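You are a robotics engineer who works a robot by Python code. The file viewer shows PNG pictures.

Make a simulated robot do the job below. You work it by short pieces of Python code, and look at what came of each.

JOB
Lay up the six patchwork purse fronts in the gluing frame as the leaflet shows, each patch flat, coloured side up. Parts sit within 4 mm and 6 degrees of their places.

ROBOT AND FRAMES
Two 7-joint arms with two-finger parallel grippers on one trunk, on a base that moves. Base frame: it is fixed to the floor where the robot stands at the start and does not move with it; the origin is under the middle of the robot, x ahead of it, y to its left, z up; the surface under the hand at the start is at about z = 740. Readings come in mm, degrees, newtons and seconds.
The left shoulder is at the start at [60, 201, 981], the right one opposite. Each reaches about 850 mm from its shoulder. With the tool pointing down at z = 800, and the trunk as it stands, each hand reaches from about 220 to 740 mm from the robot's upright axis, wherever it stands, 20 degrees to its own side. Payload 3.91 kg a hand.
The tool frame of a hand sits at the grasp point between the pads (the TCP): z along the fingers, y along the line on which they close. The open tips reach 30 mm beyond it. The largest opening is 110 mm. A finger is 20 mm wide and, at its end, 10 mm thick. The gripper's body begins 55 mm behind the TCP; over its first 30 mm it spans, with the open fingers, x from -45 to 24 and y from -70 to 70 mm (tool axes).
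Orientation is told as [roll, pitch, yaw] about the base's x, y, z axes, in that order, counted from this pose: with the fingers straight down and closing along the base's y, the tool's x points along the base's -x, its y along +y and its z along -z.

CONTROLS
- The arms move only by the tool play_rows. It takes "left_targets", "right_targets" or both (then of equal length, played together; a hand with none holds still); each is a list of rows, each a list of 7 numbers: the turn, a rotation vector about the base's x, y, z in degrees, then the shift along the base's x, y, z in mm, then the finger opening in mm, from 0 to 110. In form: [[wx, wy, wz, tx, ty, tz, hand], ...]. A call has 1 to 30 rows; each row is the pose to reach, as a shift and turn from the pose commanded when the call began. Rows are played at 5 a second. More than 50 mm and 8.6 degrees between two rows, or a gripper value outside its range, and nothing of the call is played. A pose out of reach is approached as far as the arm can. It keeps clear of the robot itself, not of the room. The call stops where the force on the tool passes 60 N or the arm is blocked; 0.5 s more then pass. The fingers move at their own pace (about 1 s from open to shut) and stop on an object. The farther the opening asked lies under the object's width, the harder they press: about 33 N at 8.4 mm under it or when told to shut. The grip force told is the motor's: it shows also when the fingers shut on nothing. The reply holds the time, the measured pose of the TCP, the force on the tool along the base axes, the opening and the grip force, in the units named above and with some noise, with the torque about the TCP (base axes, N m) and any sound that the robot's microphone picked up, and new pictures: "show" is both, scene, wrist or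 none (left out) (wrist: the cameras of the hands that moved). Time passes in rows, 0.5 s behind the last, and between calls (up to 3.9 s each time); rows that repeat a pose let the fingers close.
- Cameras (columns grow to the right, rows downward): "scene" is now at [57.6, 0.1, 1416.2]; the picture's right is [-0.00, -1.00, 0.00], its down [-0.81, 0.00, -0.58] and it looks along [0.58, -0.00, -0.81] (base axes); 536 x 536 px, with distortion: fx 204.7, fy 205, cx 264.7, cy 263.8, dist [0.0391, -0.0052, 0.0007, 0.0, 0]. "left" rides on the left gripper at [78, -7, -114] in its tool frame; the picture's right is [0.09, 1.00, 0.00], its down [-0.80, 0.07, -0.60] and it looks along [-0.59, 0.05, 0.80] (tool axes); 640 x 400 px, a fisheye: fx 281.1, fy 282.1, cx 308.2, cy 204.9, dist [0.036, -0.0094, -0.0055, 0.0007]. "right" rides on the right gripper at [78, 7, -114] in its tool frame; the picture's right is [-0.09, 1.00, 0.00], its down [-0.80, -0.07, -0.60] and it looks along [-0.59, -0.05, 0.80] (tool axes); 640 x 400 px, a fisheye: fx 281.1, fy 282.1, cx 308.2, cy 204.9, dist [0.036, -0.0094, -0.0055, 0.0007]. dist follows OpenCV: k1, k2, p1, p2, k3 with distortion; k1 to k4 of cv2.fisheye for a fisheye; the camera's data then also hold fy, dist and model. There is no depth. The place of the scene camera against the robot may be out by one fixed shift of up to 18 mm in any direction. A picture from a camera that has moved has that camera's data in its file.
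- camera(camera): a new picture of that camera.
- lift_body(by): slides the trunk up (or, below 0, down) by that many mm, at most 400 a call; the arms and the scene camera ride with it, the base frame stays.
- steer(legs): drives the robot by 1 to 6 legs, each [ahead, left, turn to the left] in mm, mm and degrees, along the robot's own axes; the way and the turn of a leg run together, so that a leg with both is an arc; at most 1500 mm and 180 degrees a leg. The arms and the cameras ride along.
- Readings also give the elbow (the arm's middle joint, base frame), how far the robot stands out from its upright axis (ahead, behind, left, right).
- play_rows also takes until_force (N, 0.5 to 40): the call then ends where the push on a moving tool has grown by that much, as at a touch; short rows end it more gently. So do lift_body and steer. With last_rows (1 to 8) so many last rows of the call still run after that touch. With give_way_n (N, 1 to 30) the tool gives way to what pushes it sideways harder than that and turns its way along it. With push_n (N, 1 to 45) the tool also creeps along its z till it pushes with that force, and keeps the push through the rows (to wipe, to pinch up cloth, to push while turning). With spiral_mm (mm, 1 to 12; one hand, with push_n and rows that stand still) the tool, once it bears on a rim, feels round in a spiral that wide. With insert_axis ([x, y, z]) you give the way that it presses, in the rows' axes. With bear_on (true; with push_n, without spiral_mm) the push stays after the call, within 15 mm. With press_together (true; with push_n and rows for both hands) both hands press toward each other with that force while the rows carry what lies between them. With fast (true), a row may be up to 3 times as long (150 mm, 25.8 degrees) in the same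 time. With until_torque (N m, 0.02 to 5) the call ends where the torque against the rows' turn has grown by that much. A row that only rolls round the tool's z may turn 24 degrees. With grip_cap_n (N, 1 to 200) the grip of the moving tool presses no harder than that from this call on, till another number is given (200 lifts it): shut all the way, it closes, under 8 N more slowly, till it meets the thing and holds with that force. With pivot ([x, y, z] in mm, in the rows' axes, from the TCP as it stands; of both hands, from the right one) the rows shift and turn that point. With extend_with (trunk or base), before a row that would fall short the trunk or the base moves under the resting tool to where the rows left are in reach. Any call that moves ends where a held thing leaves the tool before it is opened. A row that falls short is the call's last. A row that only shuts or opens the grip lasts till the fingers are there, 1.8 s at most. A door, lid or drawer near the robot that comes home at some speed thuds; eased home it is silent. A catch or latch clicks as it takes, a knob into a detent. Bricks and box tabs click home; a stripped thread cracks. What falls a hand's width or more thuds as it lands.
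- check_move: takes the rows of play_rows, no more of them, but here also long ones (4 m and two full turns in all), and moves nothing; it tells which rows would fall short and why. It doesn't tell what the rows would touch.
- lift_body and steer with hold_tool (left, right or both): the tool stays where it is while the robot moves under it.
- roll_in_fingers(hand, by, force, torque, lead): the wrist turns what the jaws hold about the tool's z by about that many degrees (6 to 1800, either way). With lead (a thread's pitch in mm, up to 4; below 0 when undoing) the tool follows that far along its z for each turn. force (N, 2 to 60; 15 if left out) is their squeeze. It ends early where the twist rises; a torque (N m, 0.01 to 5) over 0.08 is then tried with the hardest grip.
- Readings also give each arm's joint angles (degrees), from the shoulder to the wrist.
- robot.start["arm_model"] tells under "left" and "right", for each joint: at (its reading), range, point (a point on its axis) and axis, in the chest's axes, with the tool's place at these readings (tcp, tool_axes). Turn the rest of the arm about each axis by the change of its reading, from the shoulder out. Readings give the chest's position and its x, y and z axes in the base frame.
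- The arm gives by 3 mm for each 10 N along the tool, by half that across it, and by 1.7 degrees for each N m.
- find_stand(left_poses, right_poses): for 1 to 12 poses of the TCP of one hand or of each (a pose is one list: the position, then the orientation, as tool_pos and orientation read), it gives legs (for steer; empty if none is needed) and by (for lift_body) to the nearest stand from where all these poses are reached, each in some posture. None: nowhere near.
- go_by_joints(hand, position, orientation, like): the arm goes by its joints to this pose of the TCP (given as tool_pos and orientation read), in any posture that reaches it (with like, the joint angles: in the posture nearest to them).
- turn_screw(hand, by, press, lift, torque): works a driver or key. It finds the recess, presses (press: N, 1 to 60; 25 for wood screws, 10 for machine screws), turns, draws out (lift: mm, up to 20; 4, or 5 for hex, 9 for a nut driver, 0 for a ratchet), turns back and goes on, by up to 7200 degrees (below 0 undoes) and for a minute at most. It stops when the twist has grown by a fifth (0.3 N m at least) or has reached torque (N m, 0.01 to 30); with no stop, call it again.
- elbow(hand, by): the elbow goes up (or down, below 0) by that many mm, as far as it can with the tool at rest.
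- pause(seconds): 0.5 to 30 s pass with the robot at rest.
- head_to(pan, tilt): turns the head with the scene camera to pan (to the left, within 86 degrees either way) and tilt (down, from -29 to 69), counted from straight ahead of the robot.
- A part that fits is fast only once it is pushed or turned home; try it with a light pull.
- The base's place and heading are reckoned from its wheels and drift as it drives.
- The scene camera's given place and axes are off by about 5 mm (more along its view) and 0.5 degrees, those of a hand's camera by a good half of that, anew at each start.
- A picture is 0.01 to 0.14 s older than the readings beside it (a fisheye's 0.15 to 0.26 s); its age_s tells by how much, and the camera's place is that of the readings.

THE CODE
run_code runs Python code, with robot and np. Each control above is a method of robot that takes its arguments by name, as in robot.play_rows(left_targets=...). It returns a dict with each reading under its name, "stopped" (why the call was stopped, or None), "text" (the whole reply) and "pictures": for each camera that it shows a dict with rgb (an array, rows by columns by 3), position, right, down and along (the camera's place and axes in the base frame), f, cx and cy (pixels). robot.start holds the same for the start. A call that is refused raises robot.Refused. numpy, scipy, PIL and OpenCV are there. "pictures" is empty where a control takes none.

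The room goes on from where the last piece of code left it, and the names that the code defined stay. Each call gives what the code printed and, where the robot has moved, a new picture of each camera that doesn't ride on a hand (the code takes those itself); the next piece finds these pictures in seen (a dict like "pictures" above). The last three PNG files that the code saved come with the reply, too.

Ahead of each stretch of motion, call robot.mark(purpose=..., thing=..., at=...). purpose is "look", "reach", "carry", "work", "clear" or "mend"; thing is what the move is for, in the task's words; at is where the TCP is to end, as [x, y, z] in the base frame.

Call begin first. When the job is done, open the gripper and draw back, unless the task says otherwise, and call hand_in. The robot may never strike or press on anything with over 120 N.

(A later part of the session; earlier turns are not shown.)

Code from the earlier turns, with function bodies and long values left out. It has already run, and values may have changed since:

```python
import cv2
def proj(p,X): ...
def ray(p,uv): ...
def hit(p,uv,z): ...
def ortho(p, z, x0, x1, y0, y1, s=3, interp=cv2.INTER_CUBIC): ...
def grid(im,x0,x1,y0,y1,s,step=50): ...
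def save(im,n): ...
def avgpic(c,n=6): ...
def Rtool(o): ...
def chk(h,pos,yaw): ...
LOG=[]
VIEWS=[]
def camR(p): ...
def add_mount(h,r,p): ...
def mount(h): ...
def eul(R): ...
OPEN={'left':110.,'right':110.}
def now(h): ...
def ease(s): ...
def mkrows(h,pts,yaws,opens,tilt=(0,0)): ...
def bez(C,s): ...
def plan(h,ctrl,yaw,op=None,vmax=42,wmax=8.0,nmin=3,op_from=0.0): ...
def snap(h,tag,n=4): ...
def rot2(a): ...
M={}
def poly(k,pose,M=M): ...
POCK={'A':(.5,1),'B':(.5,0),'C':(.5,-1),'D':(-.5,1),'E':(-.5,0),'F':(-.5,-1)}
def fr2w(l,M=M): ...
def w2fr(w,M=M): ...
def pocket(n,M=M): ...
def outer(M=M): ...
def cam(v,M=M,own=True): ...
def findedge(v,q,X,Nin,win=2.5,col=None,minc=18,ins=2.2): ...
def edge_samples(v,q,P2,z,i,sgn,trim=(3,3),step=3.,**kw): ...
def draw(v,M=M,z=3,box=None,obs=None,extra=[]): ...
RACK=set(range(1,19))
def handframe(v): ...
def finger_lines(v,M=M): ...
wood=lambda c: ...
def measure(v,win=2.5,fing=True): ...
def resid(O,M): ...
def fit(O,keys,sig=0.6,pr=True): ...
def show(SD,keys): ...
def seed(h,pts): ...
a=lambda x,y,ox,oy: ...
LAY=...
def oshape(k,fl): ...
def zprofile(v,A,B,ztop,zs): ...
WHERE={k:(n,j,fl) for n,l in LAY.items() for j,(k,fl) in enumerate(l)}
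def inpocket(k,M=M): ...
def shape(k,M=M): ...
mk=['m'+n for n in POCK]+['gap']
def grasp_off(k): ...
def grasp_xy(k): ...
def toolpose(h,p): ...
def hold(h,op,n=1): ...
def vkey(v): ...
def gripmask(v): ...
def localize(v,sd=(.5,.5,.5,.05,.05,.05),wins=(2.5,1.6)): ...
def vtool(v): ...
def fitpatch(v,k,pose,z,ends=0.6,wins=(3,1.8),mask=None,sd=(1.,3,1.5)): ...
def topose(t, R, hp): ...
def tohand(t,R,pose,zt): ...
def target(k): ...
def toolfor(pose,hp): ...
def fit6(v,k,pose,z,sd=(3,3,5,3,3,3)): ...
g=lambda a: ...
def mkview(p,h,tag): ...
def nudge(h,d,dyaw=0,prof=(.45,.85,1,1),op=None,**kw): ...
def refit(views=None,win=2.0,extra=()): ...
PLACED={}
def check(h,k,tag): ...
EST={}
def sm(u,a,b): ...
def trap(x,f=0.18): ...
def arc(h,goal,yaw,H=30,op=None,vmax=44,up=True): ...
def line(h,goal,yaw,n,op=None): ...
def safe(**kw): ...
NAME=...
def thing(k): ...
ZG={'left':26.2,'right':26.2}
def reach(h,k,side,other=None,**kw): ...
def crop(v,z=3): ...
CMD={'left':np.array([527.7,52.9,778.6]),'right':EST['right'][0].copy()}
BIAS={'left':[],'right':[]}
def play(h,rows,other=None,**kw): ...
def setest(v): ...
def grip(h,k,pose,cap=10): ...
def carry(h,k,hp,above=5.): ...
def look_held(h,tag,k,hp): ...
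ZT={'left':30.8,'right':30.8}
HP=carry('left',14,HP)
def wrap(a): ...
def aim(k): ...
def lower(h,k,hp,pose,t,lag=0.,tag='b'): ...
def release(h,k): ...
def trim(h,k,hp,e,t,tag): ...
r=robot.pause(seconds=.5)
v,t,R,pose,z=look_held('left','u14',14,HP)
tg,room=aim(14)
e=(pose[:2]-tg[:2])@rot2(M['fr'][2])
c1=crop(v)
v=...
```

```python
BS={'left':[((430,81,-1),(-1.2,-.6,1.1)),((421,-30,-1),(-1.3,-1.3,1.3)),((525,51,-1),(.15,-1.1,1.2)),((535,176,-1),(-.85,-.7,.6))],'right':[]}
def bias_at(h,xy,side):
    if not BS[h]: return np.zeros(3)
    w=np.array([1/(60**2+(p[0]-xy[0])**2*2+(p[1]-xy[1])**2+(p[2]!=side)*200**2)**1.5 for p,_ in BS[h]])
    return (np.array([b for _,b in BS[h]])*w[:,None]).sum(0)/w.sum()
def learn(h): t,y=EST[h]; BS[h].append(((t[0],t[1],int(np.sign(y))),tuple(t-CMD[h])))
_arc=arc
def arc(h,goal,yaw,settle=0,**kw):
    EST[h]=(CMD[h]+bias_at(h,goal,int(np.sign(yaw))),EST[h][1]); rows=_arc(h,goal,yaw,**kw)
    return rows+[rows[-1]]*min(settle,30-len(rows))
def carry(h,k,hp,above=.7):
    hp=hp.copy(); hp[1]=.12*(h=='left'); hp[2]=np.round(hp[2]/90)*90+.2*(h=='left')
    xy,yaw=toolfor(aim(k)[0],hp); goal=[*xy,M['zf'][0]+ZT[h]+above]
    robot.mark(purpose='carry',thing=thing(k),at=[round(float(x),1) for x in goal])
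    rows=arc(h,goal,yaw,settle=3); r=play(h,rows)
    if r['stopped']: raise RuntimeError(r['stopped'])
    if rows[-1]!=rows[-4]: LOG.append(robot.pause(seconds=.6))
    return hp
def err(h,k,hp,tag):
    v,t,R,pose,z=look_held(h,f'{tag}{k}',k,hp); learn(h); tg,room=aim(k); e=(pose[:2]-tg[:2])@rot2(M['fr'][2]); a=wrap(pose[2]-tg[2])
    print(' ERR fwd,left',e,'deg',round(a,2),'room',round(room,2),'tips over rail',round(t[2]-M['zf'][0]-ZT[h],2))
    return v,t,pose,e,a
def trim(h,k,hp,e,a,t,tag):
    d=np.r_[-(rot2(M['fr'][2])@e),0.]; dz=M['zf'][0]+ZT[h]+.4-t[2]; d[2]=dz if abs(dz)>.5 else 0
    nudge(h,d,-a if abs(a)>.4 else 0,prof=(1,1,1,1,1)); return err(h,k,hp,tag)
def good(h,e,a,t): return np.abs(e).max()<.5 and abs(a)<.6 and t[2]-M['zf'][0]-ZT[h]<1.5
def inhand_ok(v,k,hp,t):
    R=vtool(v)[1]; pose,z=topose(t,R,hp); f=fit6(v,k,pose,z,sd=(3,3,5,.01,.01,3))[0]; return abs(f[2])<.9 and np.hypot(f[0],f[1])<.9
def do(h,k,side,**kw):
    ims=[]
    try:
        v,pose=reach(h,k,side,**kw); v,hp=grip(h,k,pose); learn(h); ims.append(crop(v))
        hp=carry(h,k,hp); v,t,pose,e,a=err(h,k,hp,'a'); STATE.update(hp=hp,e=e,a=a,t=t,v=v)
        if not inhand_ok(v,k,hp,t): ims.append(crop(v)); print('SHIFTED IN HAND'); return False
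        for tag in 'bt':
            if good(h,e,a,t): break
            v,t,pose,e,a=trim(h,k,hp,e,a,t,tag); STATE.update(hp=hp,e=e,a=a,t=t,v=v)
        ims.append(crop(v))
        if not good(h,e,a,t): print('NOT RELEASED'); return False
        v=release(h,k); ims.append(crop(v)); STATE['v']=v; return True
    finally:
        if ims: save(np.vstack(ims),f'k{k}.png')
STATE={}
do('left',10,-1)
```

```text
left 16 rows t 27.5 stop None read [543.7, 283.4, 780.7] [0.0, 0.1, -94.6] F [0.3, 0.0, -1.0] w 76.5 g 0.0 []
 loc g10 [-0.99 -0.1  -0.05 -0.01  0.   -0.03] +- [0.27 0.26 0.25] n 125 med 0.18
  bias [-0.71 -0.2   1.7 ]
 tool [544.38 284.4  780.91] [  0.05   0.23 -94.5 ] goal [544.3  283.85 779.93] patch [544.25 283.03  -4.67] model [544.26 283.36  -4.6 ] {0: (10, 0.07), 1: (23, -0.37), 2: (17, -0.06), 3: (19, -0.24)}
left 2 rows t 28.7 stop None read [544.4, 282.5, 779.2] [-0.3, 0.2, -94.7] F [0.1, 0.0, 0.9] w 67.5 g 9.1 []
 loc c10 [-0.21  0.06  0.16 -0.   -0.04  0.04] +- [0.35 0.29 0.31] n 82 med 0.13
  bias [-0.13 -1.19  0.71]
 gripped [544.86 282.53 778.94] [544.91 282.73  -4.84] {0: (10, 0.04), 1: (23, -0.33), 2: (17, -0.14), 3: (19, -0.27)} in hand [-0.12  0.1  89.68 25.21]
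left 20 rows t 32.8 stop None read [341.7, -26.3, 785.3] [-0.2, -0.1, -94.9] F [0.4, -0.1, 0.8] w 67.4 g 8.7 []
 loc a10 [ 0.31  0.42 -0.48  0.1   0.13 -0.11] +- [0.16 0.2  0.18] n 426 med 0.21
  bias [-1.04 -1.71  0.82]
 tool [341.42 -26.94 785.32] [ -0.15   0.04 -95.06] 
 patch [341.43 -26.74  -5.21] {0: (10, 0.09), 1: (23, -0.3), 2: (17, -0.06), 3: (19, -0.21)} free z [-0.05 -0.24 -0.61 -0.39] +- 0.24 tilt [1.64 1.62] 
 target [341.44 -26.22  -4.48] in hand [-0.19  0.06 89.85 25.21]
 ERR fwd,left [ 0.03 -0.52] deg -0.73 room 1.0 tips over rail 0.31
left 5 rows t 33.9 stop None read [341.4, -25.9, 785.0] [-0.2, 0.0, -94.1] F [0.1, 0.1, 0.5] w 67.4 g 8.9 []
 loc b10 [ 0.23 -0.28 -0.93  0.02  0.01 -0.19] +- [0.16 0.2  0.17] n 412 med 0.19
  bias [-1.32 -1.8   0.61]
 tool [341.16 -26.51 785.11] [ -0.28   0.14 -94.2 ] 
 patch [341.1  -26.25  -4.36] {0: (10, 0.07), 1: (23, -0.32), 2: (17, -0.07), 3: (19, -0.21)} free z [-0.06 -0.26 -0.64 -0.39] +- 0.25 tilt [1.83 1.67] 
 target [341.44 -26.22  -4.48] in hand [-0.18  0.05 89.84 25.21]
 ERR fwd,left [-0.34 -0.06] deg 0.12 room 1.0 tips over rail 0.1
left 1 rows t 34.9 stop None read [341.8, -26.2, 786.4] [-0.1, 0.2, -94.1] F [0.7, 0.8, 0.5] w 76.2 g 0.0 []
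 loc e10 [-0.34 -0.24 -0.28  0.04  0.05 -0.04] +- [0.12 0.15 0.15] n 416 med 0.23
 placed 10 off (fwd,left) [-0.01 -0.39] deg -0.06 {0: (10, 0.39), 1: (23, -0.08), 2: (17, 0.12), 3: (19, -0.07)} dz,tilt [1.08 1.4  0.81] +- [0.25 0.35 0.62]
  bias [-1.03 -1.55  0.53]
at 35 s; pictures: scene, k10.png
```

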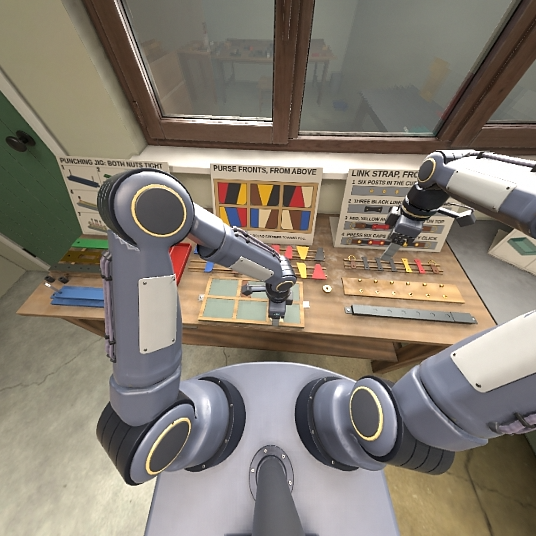

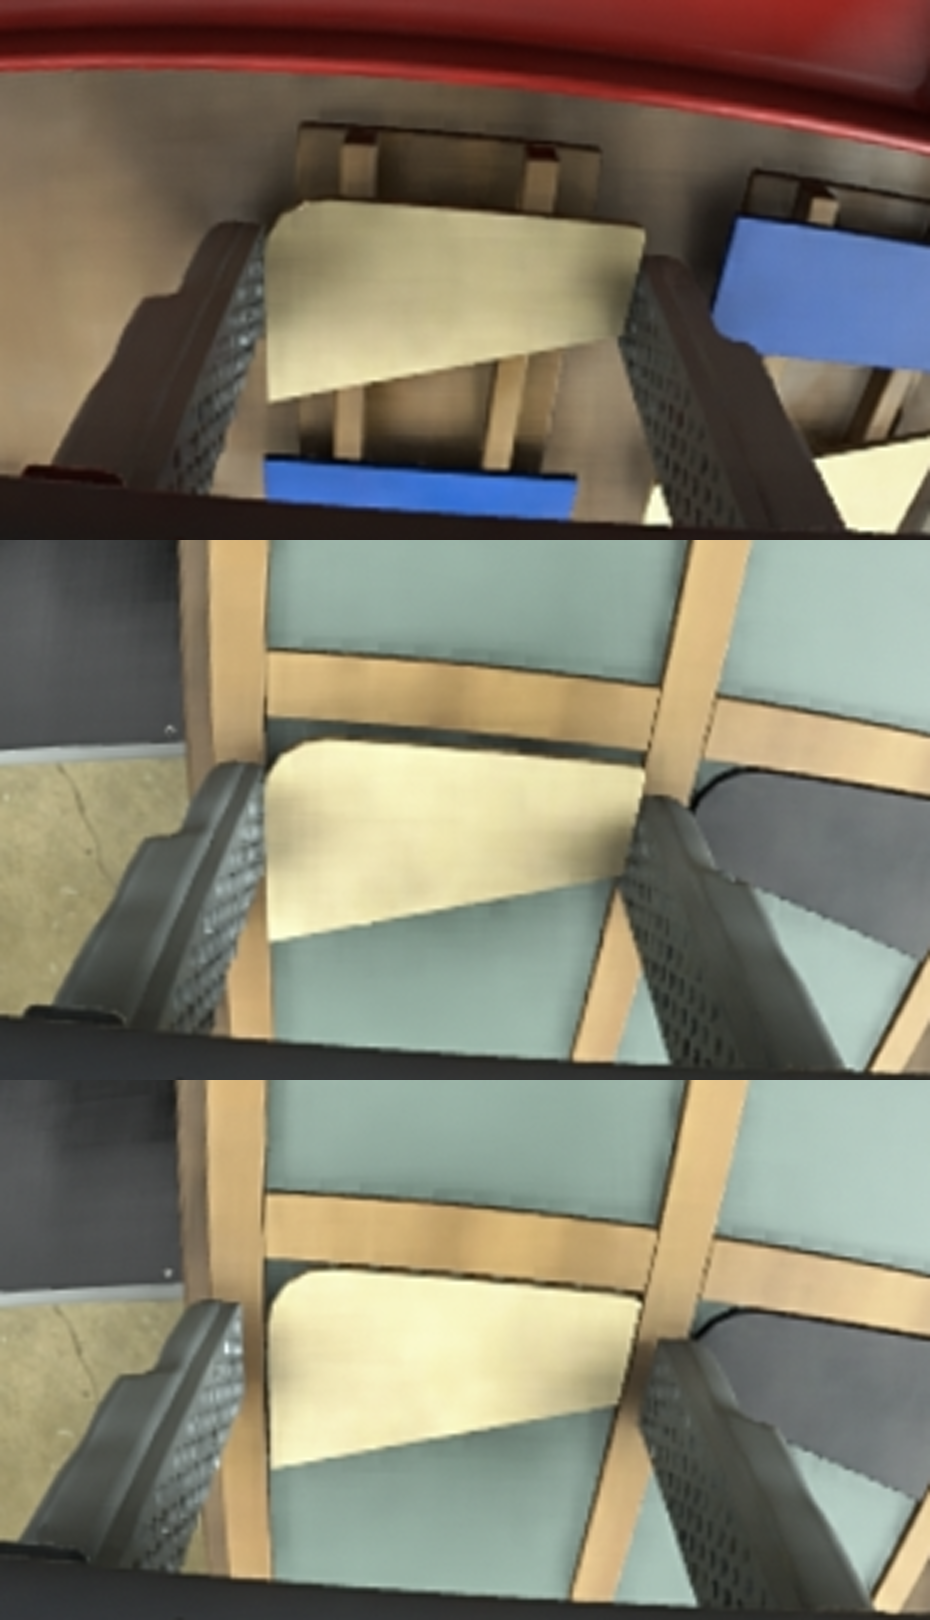

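```python
import time
def setest(v):
    t,R=vtool(v); h=v['hand']; EST[h]=(t.copy(),LOG[-1][h+'_orientation'][2]+YOFF[h]); BIAS[h].append((v['tag'],t-CMD[h])); print('  bias',t-CMD[h])
YOFF={'left':-.06,'right':0.}
def tidy(pr=True):
    VIEWS[:]=[w for w in VIEWS if w['tag'][0] in 'ghsp' or w['tag'][0]=='a']
    t0=time.time(); old={k:target(k) for k in PLACED}; O,SD=refit(win=1.8)
    for k in PLACED: PLACED[k]=PLACED[k]+target(k)-old[k]
    if pr: show(SD,['zp','zf','fr','fd','cleft','fleft','cright','fright','gap']); print(round(time.time()-t0),'s')
    return O,SD
PLACED[14]=target(14)+[0,.1,0]
# skip rail edges that placed patches adjoin
_measure=measure
def measure(v,win=2.5,fing=True):
    if 'skip' not in v:
        v['skip']={(WHERE[k][0],{0:3,2:1}[WHERE[k][1]]) for k in PLACED if WHERE[k][1]!=1 and NAME[k] in('cream','yellow')}
    return _measure(v,win,fing)
for w in VIEWS: w.setdefault('skip',set())
O,SD=tidy(); show(SD,mk)
EST['left']=(EST['left'][0],LOG[-1]['left_orientation'][2]-.06)
do('left',11,-1)
```

```text
n 5532 median |r| px 0.156
zp [754.3] +- [0.73]
zf [754.5] +- [0.72]
fr [387.42  50.7   -4.47] +- [0.33 0.35 0.07]
fd [ 69.99 100.01  80.   112.   169.92 349.97] +- [0.05 0.05 0.03 0.03 0.18 0.3 ]
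cleft [-0.07  0.28  3.95 -0.13  0.07 -0.06] +- [0.35 0.46 0.66 0.05 0.06 0.06]
fleft [-0.08  0.27 -0.04 -0.12 -0.36  0.77] +- [0.38 0.31 0.47 0.1  0.11 0.19]
cright [ 3.32  0.26 -0.93 -0.24  0.2  -0.16] +- [0.53 0.61 0.82 0.11 0.09 0.08]
fright [ 0.39  0.04 -0.02  0.04 -2.7   0.94] +- [0.44 0.4  0.47 0.11 0.2  0.27]
gap [1.28] +- [0.14]
3 s
mA [ 11.98  30.19 -29.88 -11.66] +- [0.35 0.35 0.32 0.31]
mB [ 28.15   8.17 -28.65  -8.54] +- [0.32 0.39 0.6  0.61]
mC [  8.13  28.09  -7.77 -27.73] +- [0.34 0.39 0.3  0.31]
mD [ 29.58  11.53 -12.25 -30.27] +- [0.4  0.36 0.38 0.34]
mE [ 20.07  20.44 -26.3   -3.92] +- [0.28 0.29 0.24 0.28]
mF [ 25.73   3.74 -20.17 -20.18] +- [0.35 0.29 0.24 0.25]
gap [1.28] +- [0.14]
left 16 rows t 38.2 stop None read [538.7, 230.9, 780.6] [-0.1, 0.1, -94.2] F [-0.1, -0.5, -0.1] w 76.2 g 0.1 []
 loc g11 [-0.45 -0.77  2.2  -0.05  0.04  0.05] +- [0.21 0.22 0.17] n 226 med 0.12
  bias [-1.18 -0.94  3.56]
 tool [538.25 230.94 783.36] [ -0.02   0.05 -94.1 ] goal [538.94 230.93 780.5 ] patch [538.39 225.98  -4.5 ] model [538.56 225.94  -4.44] {0: (13, -0.08), 1: (19, 0.02), 2: (8, -0.19), 3: (22, 0.02)}
left 2 rows t 39.5 stop None read [538.9, 231.1, 777.9] [-0.2, 0.2, -94.5] F [-0.4, -0.2, 1.4] w 67.2 g 8.8 []
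 loc c11 [ 0.09  0.41  0.18  0.03 -0.01 -0.02] +- [0.26 0.22 0.19] n 175 med 0.09
  bias [-1.76 -1.07  1.21]
 gripped [538.2  230.84 778.15] [537.59 225.83  -4.4 ] {0: (13, 0.01), 1: (19, 0.06), 2: (8, -0.0), 3: (22, 0.04)} in hand [ 5.09 -0.17 90.17 23.86]
left 21 rows t 43.8 stop None read [336.6, -88.5, 787.3] [-0.3, 0.2, -94.5] F [0.3, 0.1, -0.5] w 67.1 g 8.6 []
 loc a11 [-0.39  0.57  0.73  0.01  0.08 -0.02] +- [0.17 0.22 0.16] n 421 med 0.12
  bias [-1.56 -2.39  1.67]
 tool [336.01 -88.29 786.89] [ -0.34   0.1  -94.67] 
 patch [335.21 -93.25  -4.34] {0: (13, 0.02), 1: (19, 0.07), 2: (8, -0.02), 3: (22, 0.04)} free z [-0.37  0.13  0.12  0.16] +- 0.25 tilt [-0.74 -1.45] 
 target [336.1  -92.65  -4.47] in hand [ 5.05 -0.26 90.33 23.86]
 ERR fwd,left [-0.84 -0.67] deg 0.13 room 1.0 tips over rail 1.58
left 5 rows t 45.4 stop None read [338.0, -87.4, 784.8] [-0.2, 0.2, -94.5] F [0.6, -0.4, 1.8] w 67.1 g 8.8 []
 loc b11 [ 0.31  0.06  0.22  0.01  0.14 -0.06] +- [0.17 0.22 0.15] n 418 med 0.12
  bias [-0.61 -1.79  1.34]
 tool [337.86 -87.09 785.37] [ -0.23   0.11 -94.66] 
 patch [337.11 -92.05  -4.4 ] {0: (12, 0.05), 1: (19, 0.09), 2: (8, -0.0), 3: (22, 0.04)} free z [-0.36  0.18  0.21  0.08] +- 0.26 tilt [-0.71 -1.39] 
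 target [336.1  -92.65  -4.47] in hand [ 5.05 -0.25 90.25 23.86]
 ERR fwd,left [0.96 0.68] deg 0.06 room 1.0 tips over rail 0.07
left 5 rows t 46.5 stop None read [337.4, -86.4, 784.8] [0.0, 0.1, -94.6] F [1.6, -0.1, 2.7] w 67.2 g 8.4 []
 loc t11 [-0.16  0.01 -0.02 -0.05  0.06 -0.02] +- [0.17 0.22 0.16] n 418 med 0.12
  bias [-0.4  -1.    1.24]
 tool [337.06 -86.91 785.28] [ -0.09   0.09 -94.66] 
 patch [336.37 -91.88  -4.48] {0: (12, 0.07), 1: (19, 0.11), 2: (8, -0.03), 3: (22, 0.04)} free z [-0.34  0.18  0.21  0.  ] +- 0.27 tilt [-0.93 -2.03] 
 target [336.1  -92.65  -4.47] in hand [ 5.05 -0.24 90.18 23.86]
 ERR fwd,left [0.21 0.79] deg -0.01 room 1.0 tips over rail -0.03
NOT RELEASED
at 47 s; pictures: scene, k11.png
```

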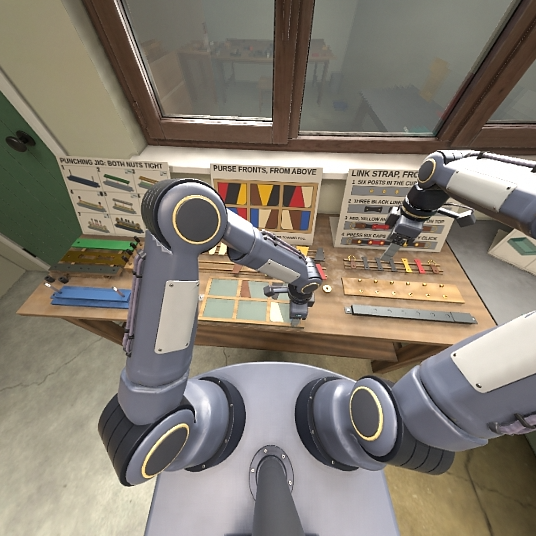

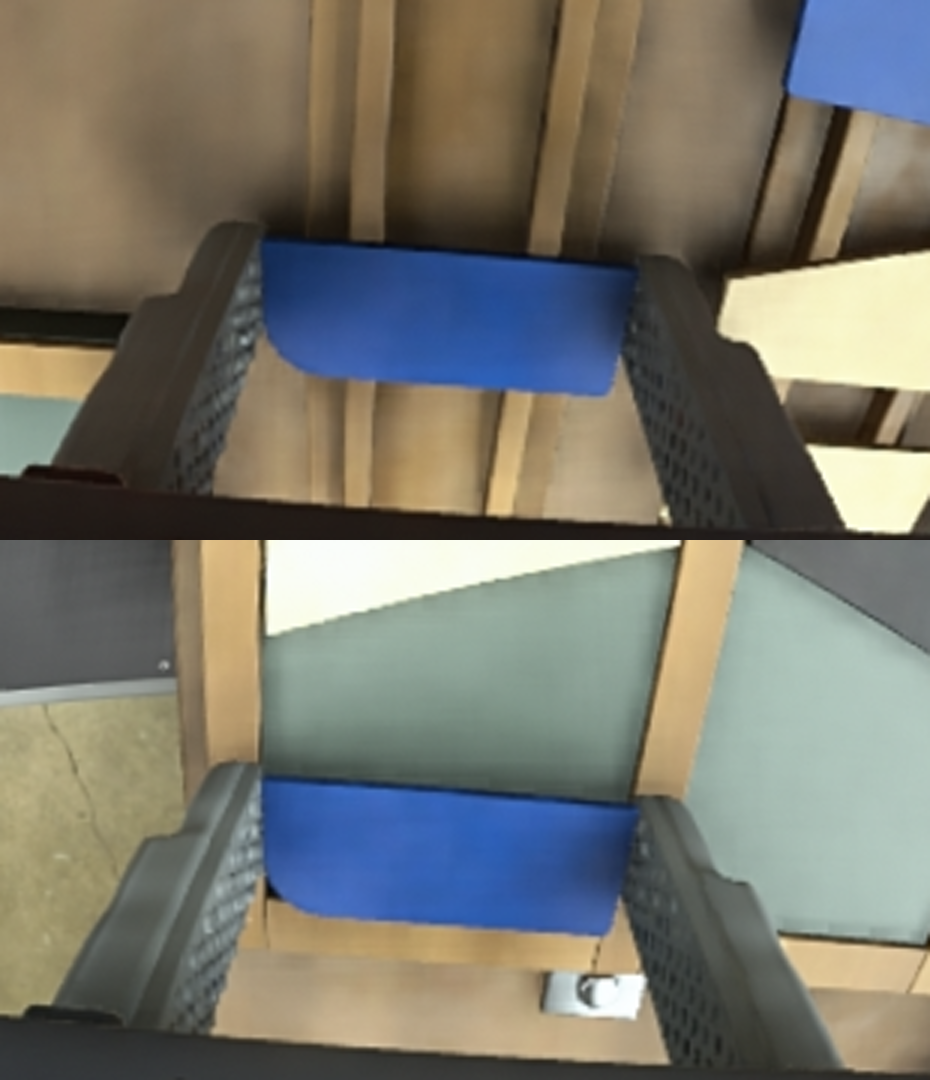

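```python
def release(h,k,e=None):
    robot.mark(purpose='clear',thing=thing(k),at=[round(float(x),1) for x in EST[h][0]])
    d=np.zeros(2) if e is None else e
    r=play(h,[[0,0,0,float(d[0]),float(d[1]),0,76.]]); v=check(h,k,f'e{k}'); setest(v); return v
v=release('left',11,np.array([0,-.5])); save(crop(v,4),'l.png')
for r in LOG[-14:]: print(r['time_s'],r['right_tool_pos'],r['left_tool_pos'])
```

```text
left 1 rows t 47.3 stop None read [335.8, -86.5, 784.8] [0.0, 0.1, -94.6] F [-1.3, 0.6, 2.8] w 76.6 g 0.2 []
 loc e11 [ 0.79  0.33 -0.71  0.02  0.03 -0.03] +- [0.12 0.16 0.13] n 419 med 0.13
 placed 11 off (fwd,left) [0.2  0.69] deg -0.13 {0: (13, -0.18), 1: (19, 0.06), 2: (8, -0.33), 3: (22, 0.03)} dz,tilt [-1.01 -1.07 -0.45] +- [0.28 0.38 0.8 ]
  bias [-1.24 -0.25  1.16]
22.7 [450.5, -342.8, 980.2] [421.7, -29.1, 785.3]
23.2 [450.4, -342.8, 980.3] [421.5, -29.1, 785.4]
24.0 [450.4, -342.8, 980.3] [421.3, -30.3, 785.5]
27.5 [450.4, -342.0, 980.6] [543.7, 283.4, 780.7]
28.7 [450.3, -342.0, 980.6] [544.4, 282.5, 779.2]
32.8 [450.4, -342.8, 980.3] [341.7, -26.3, 785.3]
33.9 [450.4, -342.8, 980.2] [341.4, -25.9, 785.0]
34.9 [450.4, -342.8, 980.3] [341.8, -26.2, 786.4]
38.2 [451.4, -342.9, 978.9] [538.7, 230.9, 780.6]
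39.5 [451.3, -343.0, 979.0] [538.9, 231.1, 777.9]
43.8 [450.5, -342.1, 979.2] [336.6, -88.5, 787.3]
45.4 [450.5, -342.0, 979.2] [338.0, -87.4, 784.8]
46.5 [450.5, -342.0, 979.2] [337.4, -86.4, 784.8]
47.3 [450.3, -342.0, 979.2] [335.8, -86.5, 784.8]
at 47 s; pictures: scene, l.png
```

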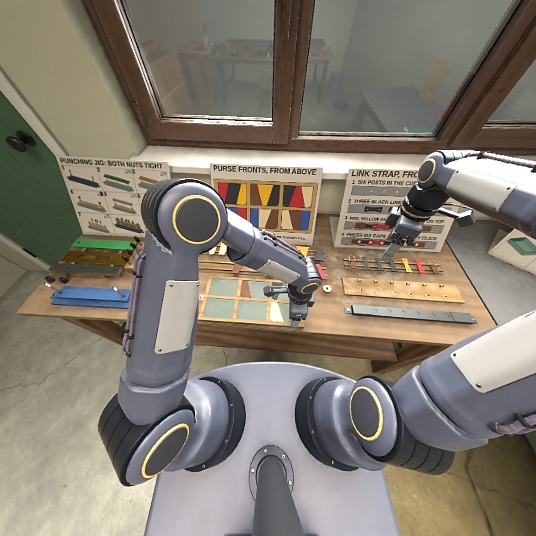

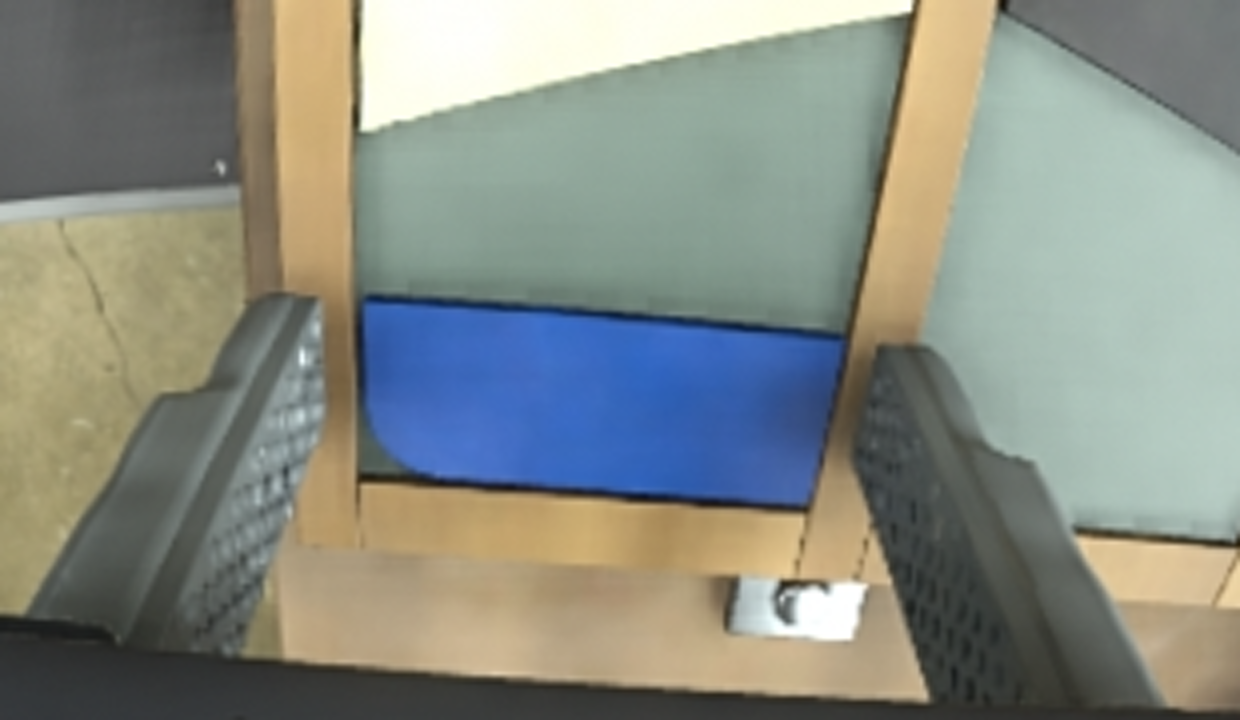

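```python
def tri(obs):
    A=np.zeros((3,3)); b=np.zeros(3)
    for v,uv in obs:
        q=cam(v); d=ray(q,uv)[0]; Pm=np.eye(3)-np.outer(d,d); A+=Pm; b+=Pm@q['position']
    return np.linalg.solve(A,b)
V={w['hand']+w['tag']:w for w in VIEWS}
X=tri([(V['lefth12'],(1238/2.5-.5,216/2.5-.5)),(V['leftg12'],(1479/3+40-.5,311/3-.5)),(V['leftstart'],(1228/5+40-.5,631/5+80-.5))]); print(X,w2fr(X[:2]))
X=tri([(V['leftstart'],(222/5+40-.5,488/5+80-.5)),(V['rightstart'],(213/5+260-.5,1008/5-.5))]); print(X,w2fr(X[:2]))
print([round(w2fr(M[f'p{k}'][:2])[0],1) for k in range(1,10)])
```

```text
[679.83 224.17 739.3 ] [278.01 195.72]
[ 643.78 -194.42  741.28] [ 274.67 -224.4 ]
[np.float64(223.0), np.float64(222.3), np.float64(223.2), np.float64(223.3), np.float64(223.3), np.float64(223.0), np.float64(222.9), np.float64(222.9), np.float64(222.7)]
at 47 s; pictures: none, as the robot has not moved
```

```python
BS['left']=[b for b in BS['left'] if not(abs(b[0][0]-337)<2 and b[1][0]>-.5)]
BS['left']=[(p,(b[0],b[1],1.2)) for p,b in BS['left']]
ZG['left']=25.7
def grip(h,k,pose,cap=10):
    t,y=EST[h]; g=pose[:2]+rot2(pose[2])@[0,grasp_off(k)]; d=np.r_[g-t[:2],0.]
    if np.linalg.norm(d[:2])<1.8: rows=hold(h,60)
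    else: rows=[[0,0,0,*map(float,d),OPEN[h]],[0,0,0,*map(float,d),60.]]
    r=play(h,rows,grip_cap_n=cap); RACK.discard(k)
    if not 66<r[h+'_grip_width']<69: raise RuntimeError('grip width')
    v=snap(h,f'c{k}'); VIEWS.pop(); v['rack']=set(RACK); localize(v,sd=(1,1,1,.1,.1,.1)); setest(v); t,R=vtool(v)
    p2,info=fitpatch(v,k,pose,M['zp'][0]); hp=tohand(t,R,p2,t[2]-M['zp'][0]); print(' gripped',t,p2,info,'in hand',hp)
    return v,hp
HY={'left':0.,'right':0.}; HA={'left':.15,'right':0.}
def carry(h,k,hp,above=2.):
    hp=hp.copy(); hp[1]=HY[h]; hp[2]=np.round(hp[2]/90)*90+HA[h]
    xy,yaw=toolfor(aim(k)[0],hp); goal=[*xy,M['zf'][0]+ZT[h]+above]
    robot.mark(purpose='carry',thing=thing(k),at=[round(float(x),1) for x in [*xy,M['zf'][0]+ZT[h]]])
    rows=arc(h,goal,yaw,settle=3); r=play(h,rows)
    if r['stopped']: raise RuntimeError(r['stopped'])
    if rows[-1]!=rows[-4]: LOG.append(robot.pause(seconds=.6))
    return hp
def err(h,k,hp,tag,free=True):
    v,t,R,pose,z=look_held(h,f'{tag}{k}',k,hp); bm=bias_at(h,t,int(np.sign(EST[h][1]))); STATE['dev']=t-CMD[h]-bm
    if free: learn(h)
    tg,room=aim(k); e=(pose[:2]-tg[:2])@rot2(M['fr'][2]); a=wrap(pose[2]-tg[2])
    print(' ERR fwd,left',e,'deg',round(a,2),'room',round(room,2),'tips over rail',round(t[2]-M['zf'][0]-ZT[h],2),'dev',STATE['dev'])
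    STATE.update(hp=hp,e=e,a=a,t=t,v=v,room=room); return v,t,pose,e,a
def setdown(h,k,hp,tag,pinned=False):
    e,a,t,dev=STATE['e'],STATE['a'],STATE['t'],np.clip(STATE['dev'],-1,1); w=-a if abs(a)>.35 else 0.
    d=-(rot2(M['fr'][2])@e)+(.5 if pinned else .35)*dev[:2]; dz=M['zf'][0]+ZT[h]-.9-t[2]+.35*dev[2]
    zs=[1.6,1.6,1.6,.8,0,0,0] if pinned else [min(0,dz+2.3),min(0,dz+1.9),dz+1.1,dz+.3,dz,dz]
    play(h,[[0,0,float(w),float(d[0]),float(d[1]),float(z),OPEN[h]] for z in zs])
    return err(h,k,hp,tag,free=False)
def good():
    e,a,room=STATE['e'],STATE['a'],STATE['room']; sw=abs(np.radians(a))
    return abs(e[0])+15*sw<.75 and abs(e[1])+34*sw<max(.45,min(room-.2,.85))
def finish(h,k,hp,ims):
    v,t,pose,e,a=setdown(h,k,hp,'b')
    if not good(): v,t,pose,e,a=setdown(h,k,hp,'t',pinned=LOG[-1][h+'_contact_force'][2]>1.2 or t[2]-M['zf'][0]-ZT[h]<.2)
    ims.append(crop(v))
    if not good(): print('NOT RELEASED'); return False
    v=release(h,k); ims.append(crop(v)); STATE['v']=v; return True
def do(h,k,side,**kw):
    ims=[]
    try:
        v,pose=reach(h,k,side,**kw); v,hp=grip(h,k,pose); learn(h); ims.append(crop(v))
        hp=carry(h,k,hp); v,t,pose,e,a=err(h,k,hp,'a')
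        if not inhand_ok(v,k,hp,t): ims.append(crop(v)); print('SHIFTED IN HAND'); return False
        return finish(h,k,hp,ims)
    finally:
        if ims: save(np.vstack(ims),f'k{k}.png')
tidy(False)
print(do('left',2,-1))
```

```text
n 6224 median |r| px 0.146
left 19 rows t 52.3 stop None read [625.2, 228.6, 778.7] [-0.1, 0.1, -94.6] F [0.1, -0.5, -0.6] w 76.2 g 0.1 []
 loc g2 [-0.92  0.7  -0.25  0.02  0.04  0.12] +- [0.17 0.21 0.21] n 216 med 0.13
  bias [-0.46 -0.96  0.32]
 tool [624.72 228.52 778.93] [ -0.02   0.16 -94.57] goal [624.29 228.45 779.81] patch [624.18 228.38  -4.44] model [624.29 228.43  -4.44] {0: (19, 0.02), 1: (19, -0.07), 2: (4, 0.08), 3: (23, -0.01)}
left 1 rows t 53.9 stop None read [624.0, 228.7, 779.8] [-0.1, 0.2, -94.3] F [-0.1, 1.2, 1.8] w 67.5 g 9.2 []
 loc c2 [-0.49  0.15  0.39  0.02 -0.01  0.13] +- [0.18 0.21 0.22] n 168 med 0.11
  bias [-0.23 -0.88  1.15]
 gripped [624.94 228.6  779.76] [625.04 228.6   -4.21] {0: (19, -0.01), 1: (19, -0.09), 2: (4, -0.13), 3: (23, -0.02)} in hand [ 0.06  0.09 90.08 25.65]
left 21 rows t 58.1 stop None read [416.5, -97.1, 788.7] [-0.2, 0.3, -94.3] F [0.2, 0.2, -0.2] w 67.5 g 9.0 []
 loc a2 [-0.21  0.06 -1.    0.06  0.02 -0.01] +- [0.16 0.22 0.1 ] n 382 med 0.13
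  bias [-1.11 -1.14  1.86]
 tool [416.04 -97.17 787.65] [ -0.08   0.17 -94.34] 
 patch [416.06 -97.07  -4.23] {0: (18, -0.0), 1: (19, -0.08), 2: (4, -0.05), 3: (23, -0.03)} free z [ 0.07 -0.03 -0.23 -0.08] +- 0.24 tilt [-0.11  0.84] 
 target [415.99 -97.67  -4.46] in hand [-0.03  0.05 90.11 25.65]
 ERR fwd,left [0.02 0.61] deg 0.23 room 1.0 tips over rail 2.66 dev [0.04 0.44 0.66]
left 6 rows t 59.4 stop None read [416.0, -97.0, 785.1] [-0.1, 0.2, -94.3] F [-0.5, -0.3, 3.7] w 67.5 g 9.2 []
 loc b2 [-0.38  0.73 -0.99  0.08  0.03  0.01] +- [0.16 0.21 0.1 ] n 376 med 0.14
  bias [-0.75 -1.05  2.34]
 tool [416.34 -97.53 784.81] [  0.02   0.06 -94.34] 
 patch [416.43 -97.5   -4.23] {0: (19, 0.0), 1: (19, -0.08), 2: (4, -0.03), 3: (23, -0.02)} free z [ 0.1  -0.04 -0.23 -0.07] +- 0.24 tilt [-0.06  0.48] 
 target [415.99 -97.67  -4.46] in hand [-0.01  0.08 90.11 25.65]
 ERR fwd,left [0.43 0.21] deg 0.23 room 1.0 tips over rail -0.18 dev [0.38 0.27 0.76]
left 1 rows t 60.2 stop None read [415.9, -97.0, 785.1] [-0.1, 0.1, -94.3] F [-0.2, -0.7, 5.1] w 76.4 g 0.0 []
 loc e2 [-0.41  0.79 -1.    0.05  0.03  0.01] +- [0.12 0.14 0.09] n 371 med 0.14
 placed 2 off (fwd,left) [0.2  0.25] deg 0.17 {0: (19, -0.03), 1: (19, -0.12), 2: (4, -0.07), 3: (23, -0.06)} dz,tilt [-0.26  0.36  0.06] +- [0.29 0.48 0.69]
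  bias [-0.91 -1.06  2.35]
True
at 60 s; pictures: scene, k2.png
```

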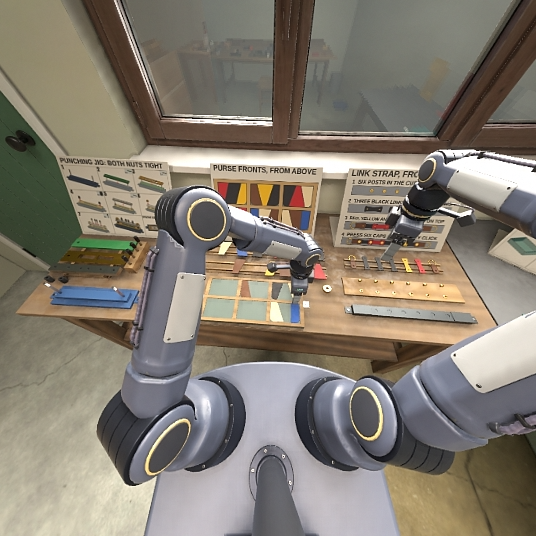

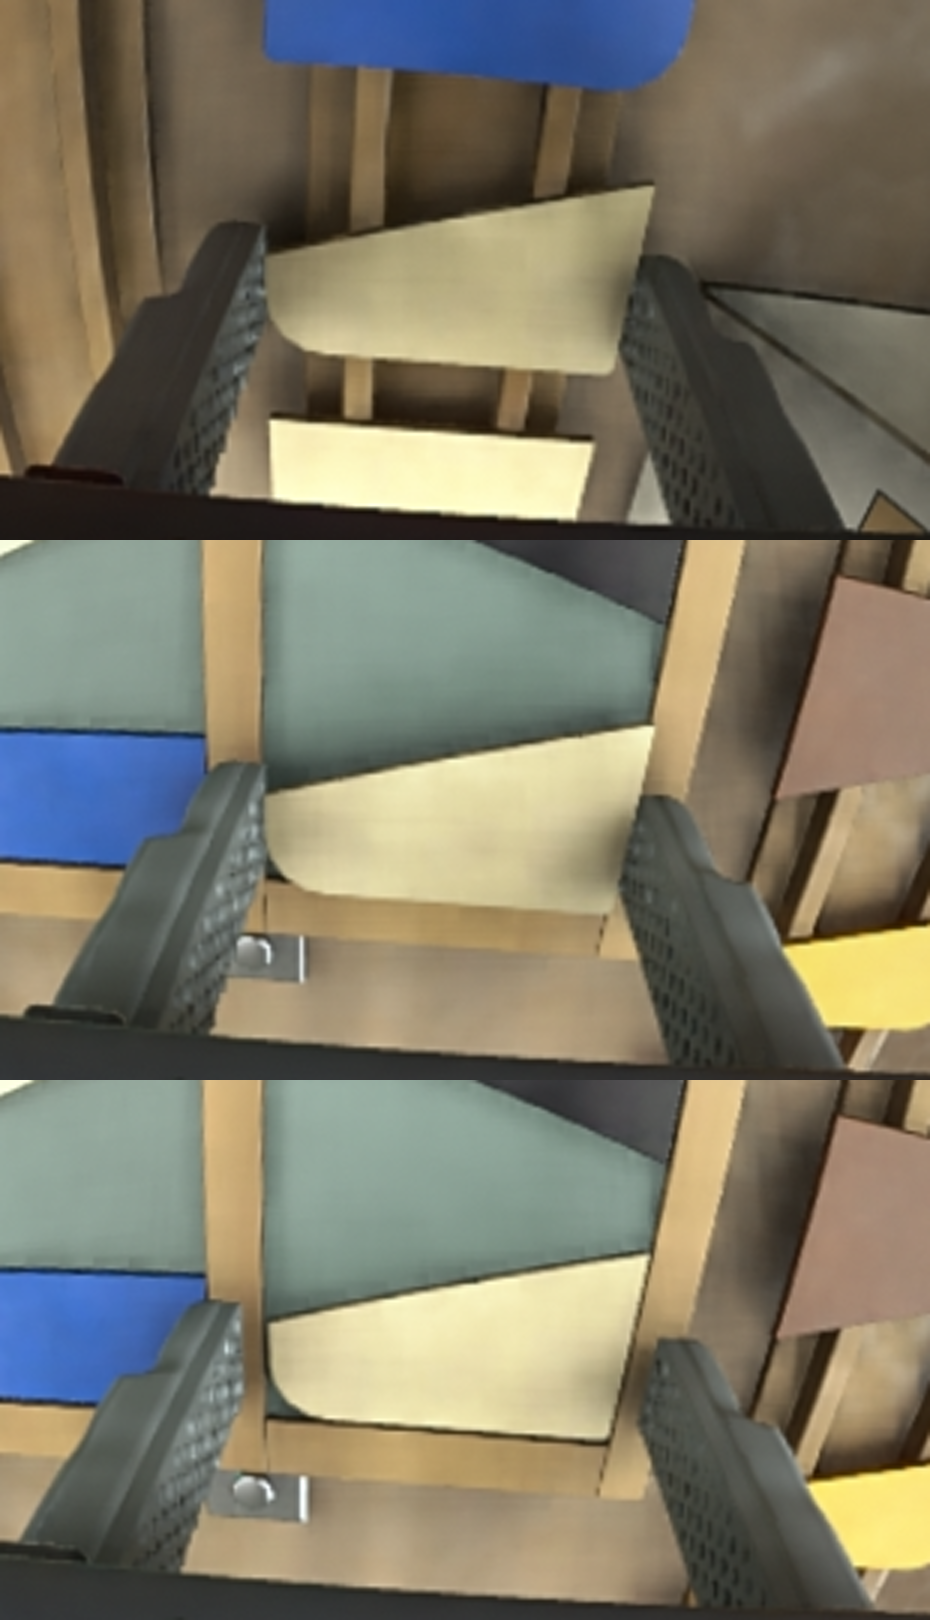

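```python
_err=err
def err(h,k,hp,tag,free=True):
    side=int(np.sign(EST[h][1])); known=any(p[2]==side and p[0]<470 for p,_ in BS[h])
    out=_err(h,k,hp,tag,free)
    if not known: STATE['dev']=np.zeros(3)
    return out
tidy(False)
print(do('left',13,-1))
```

```text
n 6834 median |r| px 0.143
left 13 rows t 62.9 stop None read [528.8, 115.1, 779.7] [-0.3, -0.1, -96.0] F [0.0, 0.5, -0.8] w 76.4 g 0.1 []
 loc g13 [ 0.24  0.22  1.61 -0.01  0.08  0.04] +- [0.15 0.21 0.11] n 315 med 0.13
  bias [-1.31 -0.91  2.49]
 tool [528.89 115.28 781.41] [ -0.29   0.08 -95.92] goal [529.6  115.25 780.12] patch [529.42 114.67  -6.2 ] model [529.54 114.67  -5.81] {0: (15, -0.02), 1: (22, 0.06), 2: (10, -0.07), 3: (19, 0.05)}
left 1 rows t 64.1 stop None read [528.4, 114.7, 780.0] [0.1, 0.1, -95.9] F [-0.5, -0.9, -0.8] w 67.0 g 8.2 []
 loc c13 [ 0.89 -0.54 -0.72 -0.01 -0.02  0.04] +- [0.16 0.21 0.11] n 270 med 0.14
  bias [-1.47 -1.39  1.11]
 gripped [528.73 114.8  780.02] [528.48 113.78  -5.69] {0: (14, 0.12), 1: (23, 0.13), 2: (10, -0.01), 3: (19, 0.09)} in hand [ 1.11 -0.19 90.23 25.6 ]
left 30 rows t 71.0 stop None read [345.7, 22.0, 786.4] [0.1, -0.4, 85.3] F [-0.2, 0.0, 0.4] w 67.0 g 8.7 []
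 loc a13 [ 1.53 -0.46 -0.75 -0.03 -0.01  0.05] +- [0.16 0.22 0.15] n 318 med 0.11
  bias [-0.08 -1.05  0.51]
 tool [345.98  20.84 786.53] [ 0.17 -0.16 85.34] 
 patch [346.13  21.94 175.47] {0: (15, 0.12), 1: (23, 0.2), 2: (10, 0.02), 3: (19, 0.13)} free z [ 0.08 -0.44  0.67 -0.06] +- 0.22 tilt [-0.54  1.62] 
 target [345.06  21.5  175.53] in hand [ 1.03 -0.14 90.13 25.6 ]
 ERR fwd,left [1.03 0.52] deg -0.06 room 1.0 tips over rail 1.25 dev [ 1.01  0.45 -0.75]
left 6 rows t 72.8 stop None read [345.1, 22.1, 785.7] [0.0, -0.3, 85.3] F [0.2, 0.6, 0.7] w 67.0 g 8.5 []
 loc b13 [-0.42  0.02  0.48  0.06 -0.01 -0.01] +- [0.16 0.22 0.15] n 310 med 0.13
  bias [-0.54 -0.9   1.08]
 tool [344.46  20.56 784.95] [ 0.1  -0.09 85.35] 
 patch [344.61  21.61 175.56] {0: (16, 0.19), 1: (23, 0.2), 2: (10, 0.04), 3: (19, 0.15)} free z [ 0.07 -0.56  0.88  0.07] +- 0.24 tilt [-0.62  1.34] 
 target [345.06  21.5  175.53] in hand [ 1.03 -0.11 90.21 25.6 ]
 ERR fwd,left [-0.46  0.08] deg 0.03 room 1.0 tips over rail -0.33 dev [-0.33  0.21  0.48]
left 1 rows t 73.6 stop None read [344.7, 22.4, 785.7] [0.0, -0.4, 85.3] F [-0.7, 0.4, 3.8] w 76.1 g 0.1 []
 loc e13 [-0.45  0.08  0.56  0.04 -0.03 -0.  ] +- [0.12 0.16 0.13] n 318 med 0.13
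 placed 13 off (fwd,left) [-0.33 -0.59] deg -0.63 {0: (16, -0.21), 1: (23, 0.3), 2: (10, -0.29), 3: (19, 0.37)} dz,tilt [-0.74 -3.33  1.43] +- [0.47 0.6  1.03]
  bias [-0.93 -0.53  1.07]
True
at 74 s; pictures: scene, k13.png
```

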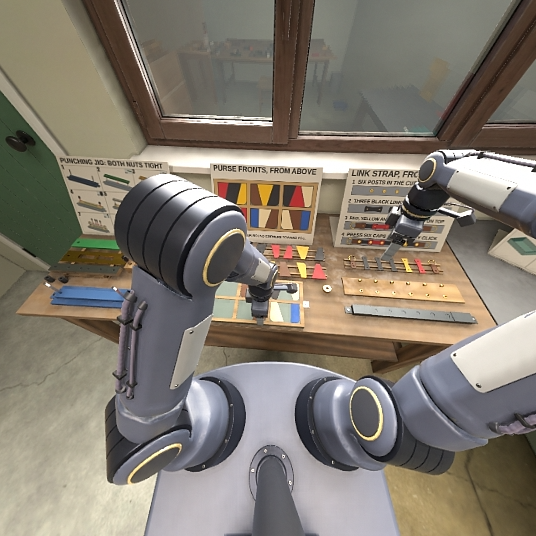

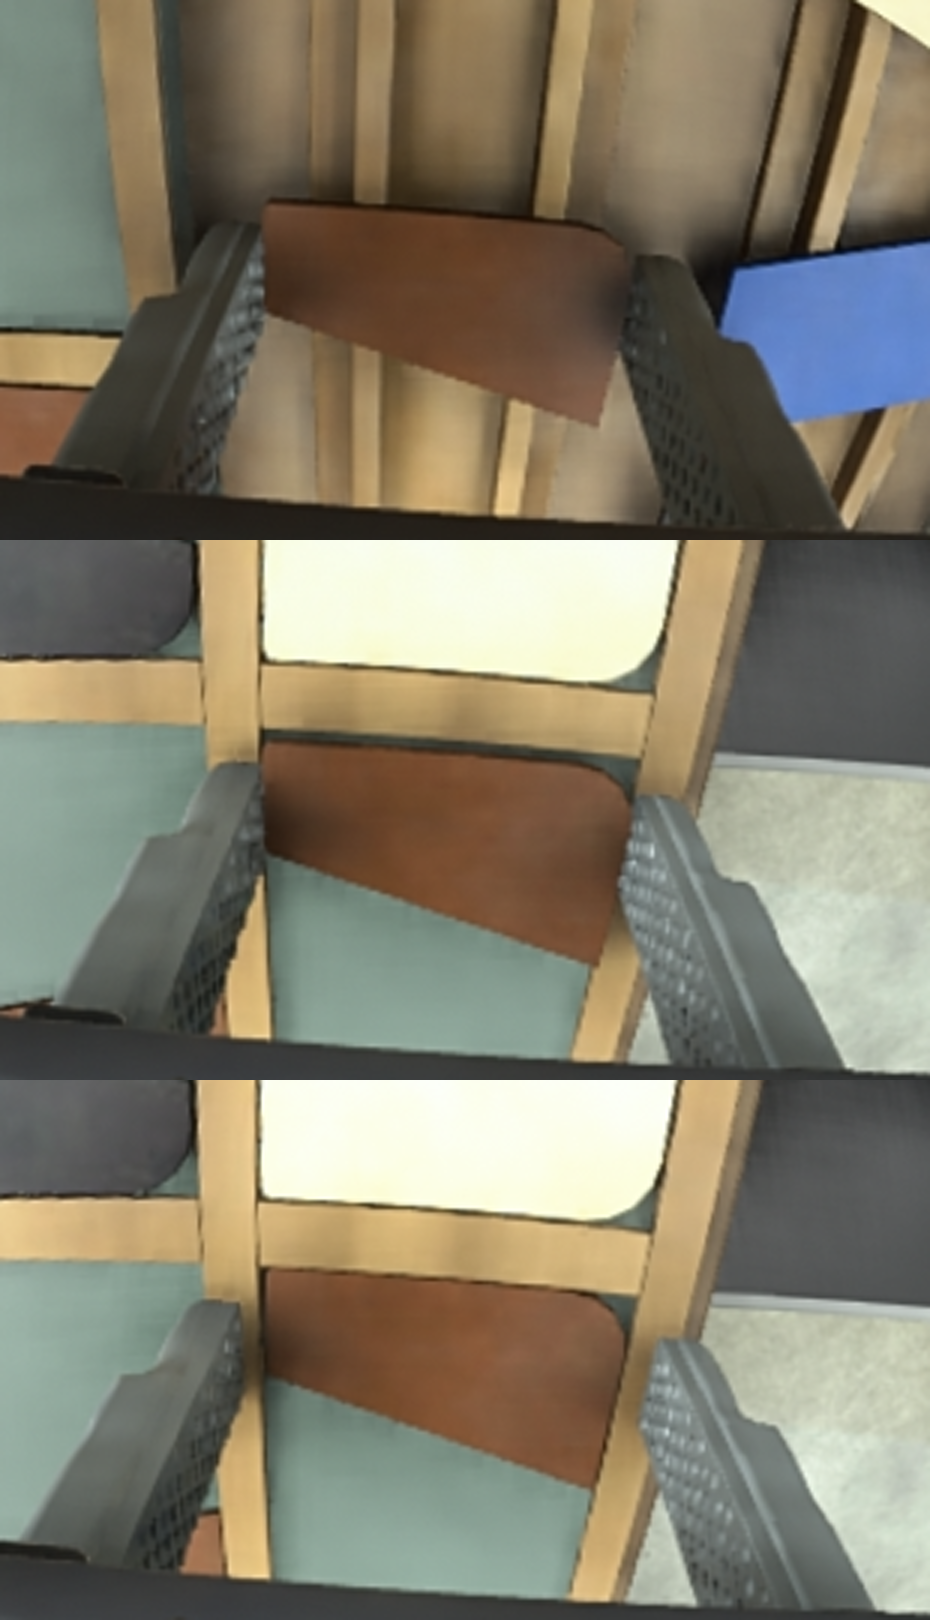

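```python
def pocketview(v,n,s=10,mg=8):
    q=cam(v); i,j=POCK[n]; c=np.array([i*M['fd'][2],j*M['fd'][3]])
    xs=35+mg-np.arange(int((70+2*mg)*s))/s; ys=50+mg-np.arange(int((100+2*mg)*s))/s
    XX,YY=np.meshgrid(xs,ys,indexing='ij'); W=fr2w(np.stack([XX,YY],-1)+c)
    uv=proj(q,np.concatenate([W,np.full(XX.shape+(1,),M['zf'][0])],-1)).astype(np.float32)
    return cv2.remap(v['rgb'],uv[...,0],uv[...,1],cv2.INTER_CUBIC)
v=STATE['v']; v['rgb']=avgpic('left',10)['rgb']
im=pocketview(v,'E',s=12); save(im,'l.png')
g=im.astype(float)
for r0,r1 in[(150,300),(400,550),(650,780)]:
    print([ (round(58-c/12,1),int(g[r0:r1,c].mean())) for c in range(1248,1330,6)])
```

```text
[(-46.0, 83), (-46.5, 84), (-47.0, 85), (-47.5, 86), (-48.0, 87), (-48.5, 88), (-49.0, 75), (-49.5, 74), (-50.0, 107), (-50.5, 138), (-51.0, 144), (-51.5, 142), (-52.0, 142), (-52.5, 143)]
[(-46.0, 85), (-46.5, 86), (-47.0, 86), (-47.5, 87), (-48.0, 89), (-48.5, 89), (-49.0, 74), (-49.5, 71), (-50.0, 109), (-50.5, 149), (-51.0, 159), (-51.5, 156), (-52.0, 155), (-52.5, 156)]
[(-46.0, 97), (-46.5, 96), (-47.0, 96), (-47.5, 97), (-48.0, 99), (-48.5, 97), (-49.0, 79), (-49.5, 74), (-50.0, 117), (-50.5, 165), (-51.0, 170), (-51.5, 166), (-52.0, 165), (-52.5, 165)]
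at 74 s; pictures: l.png
```

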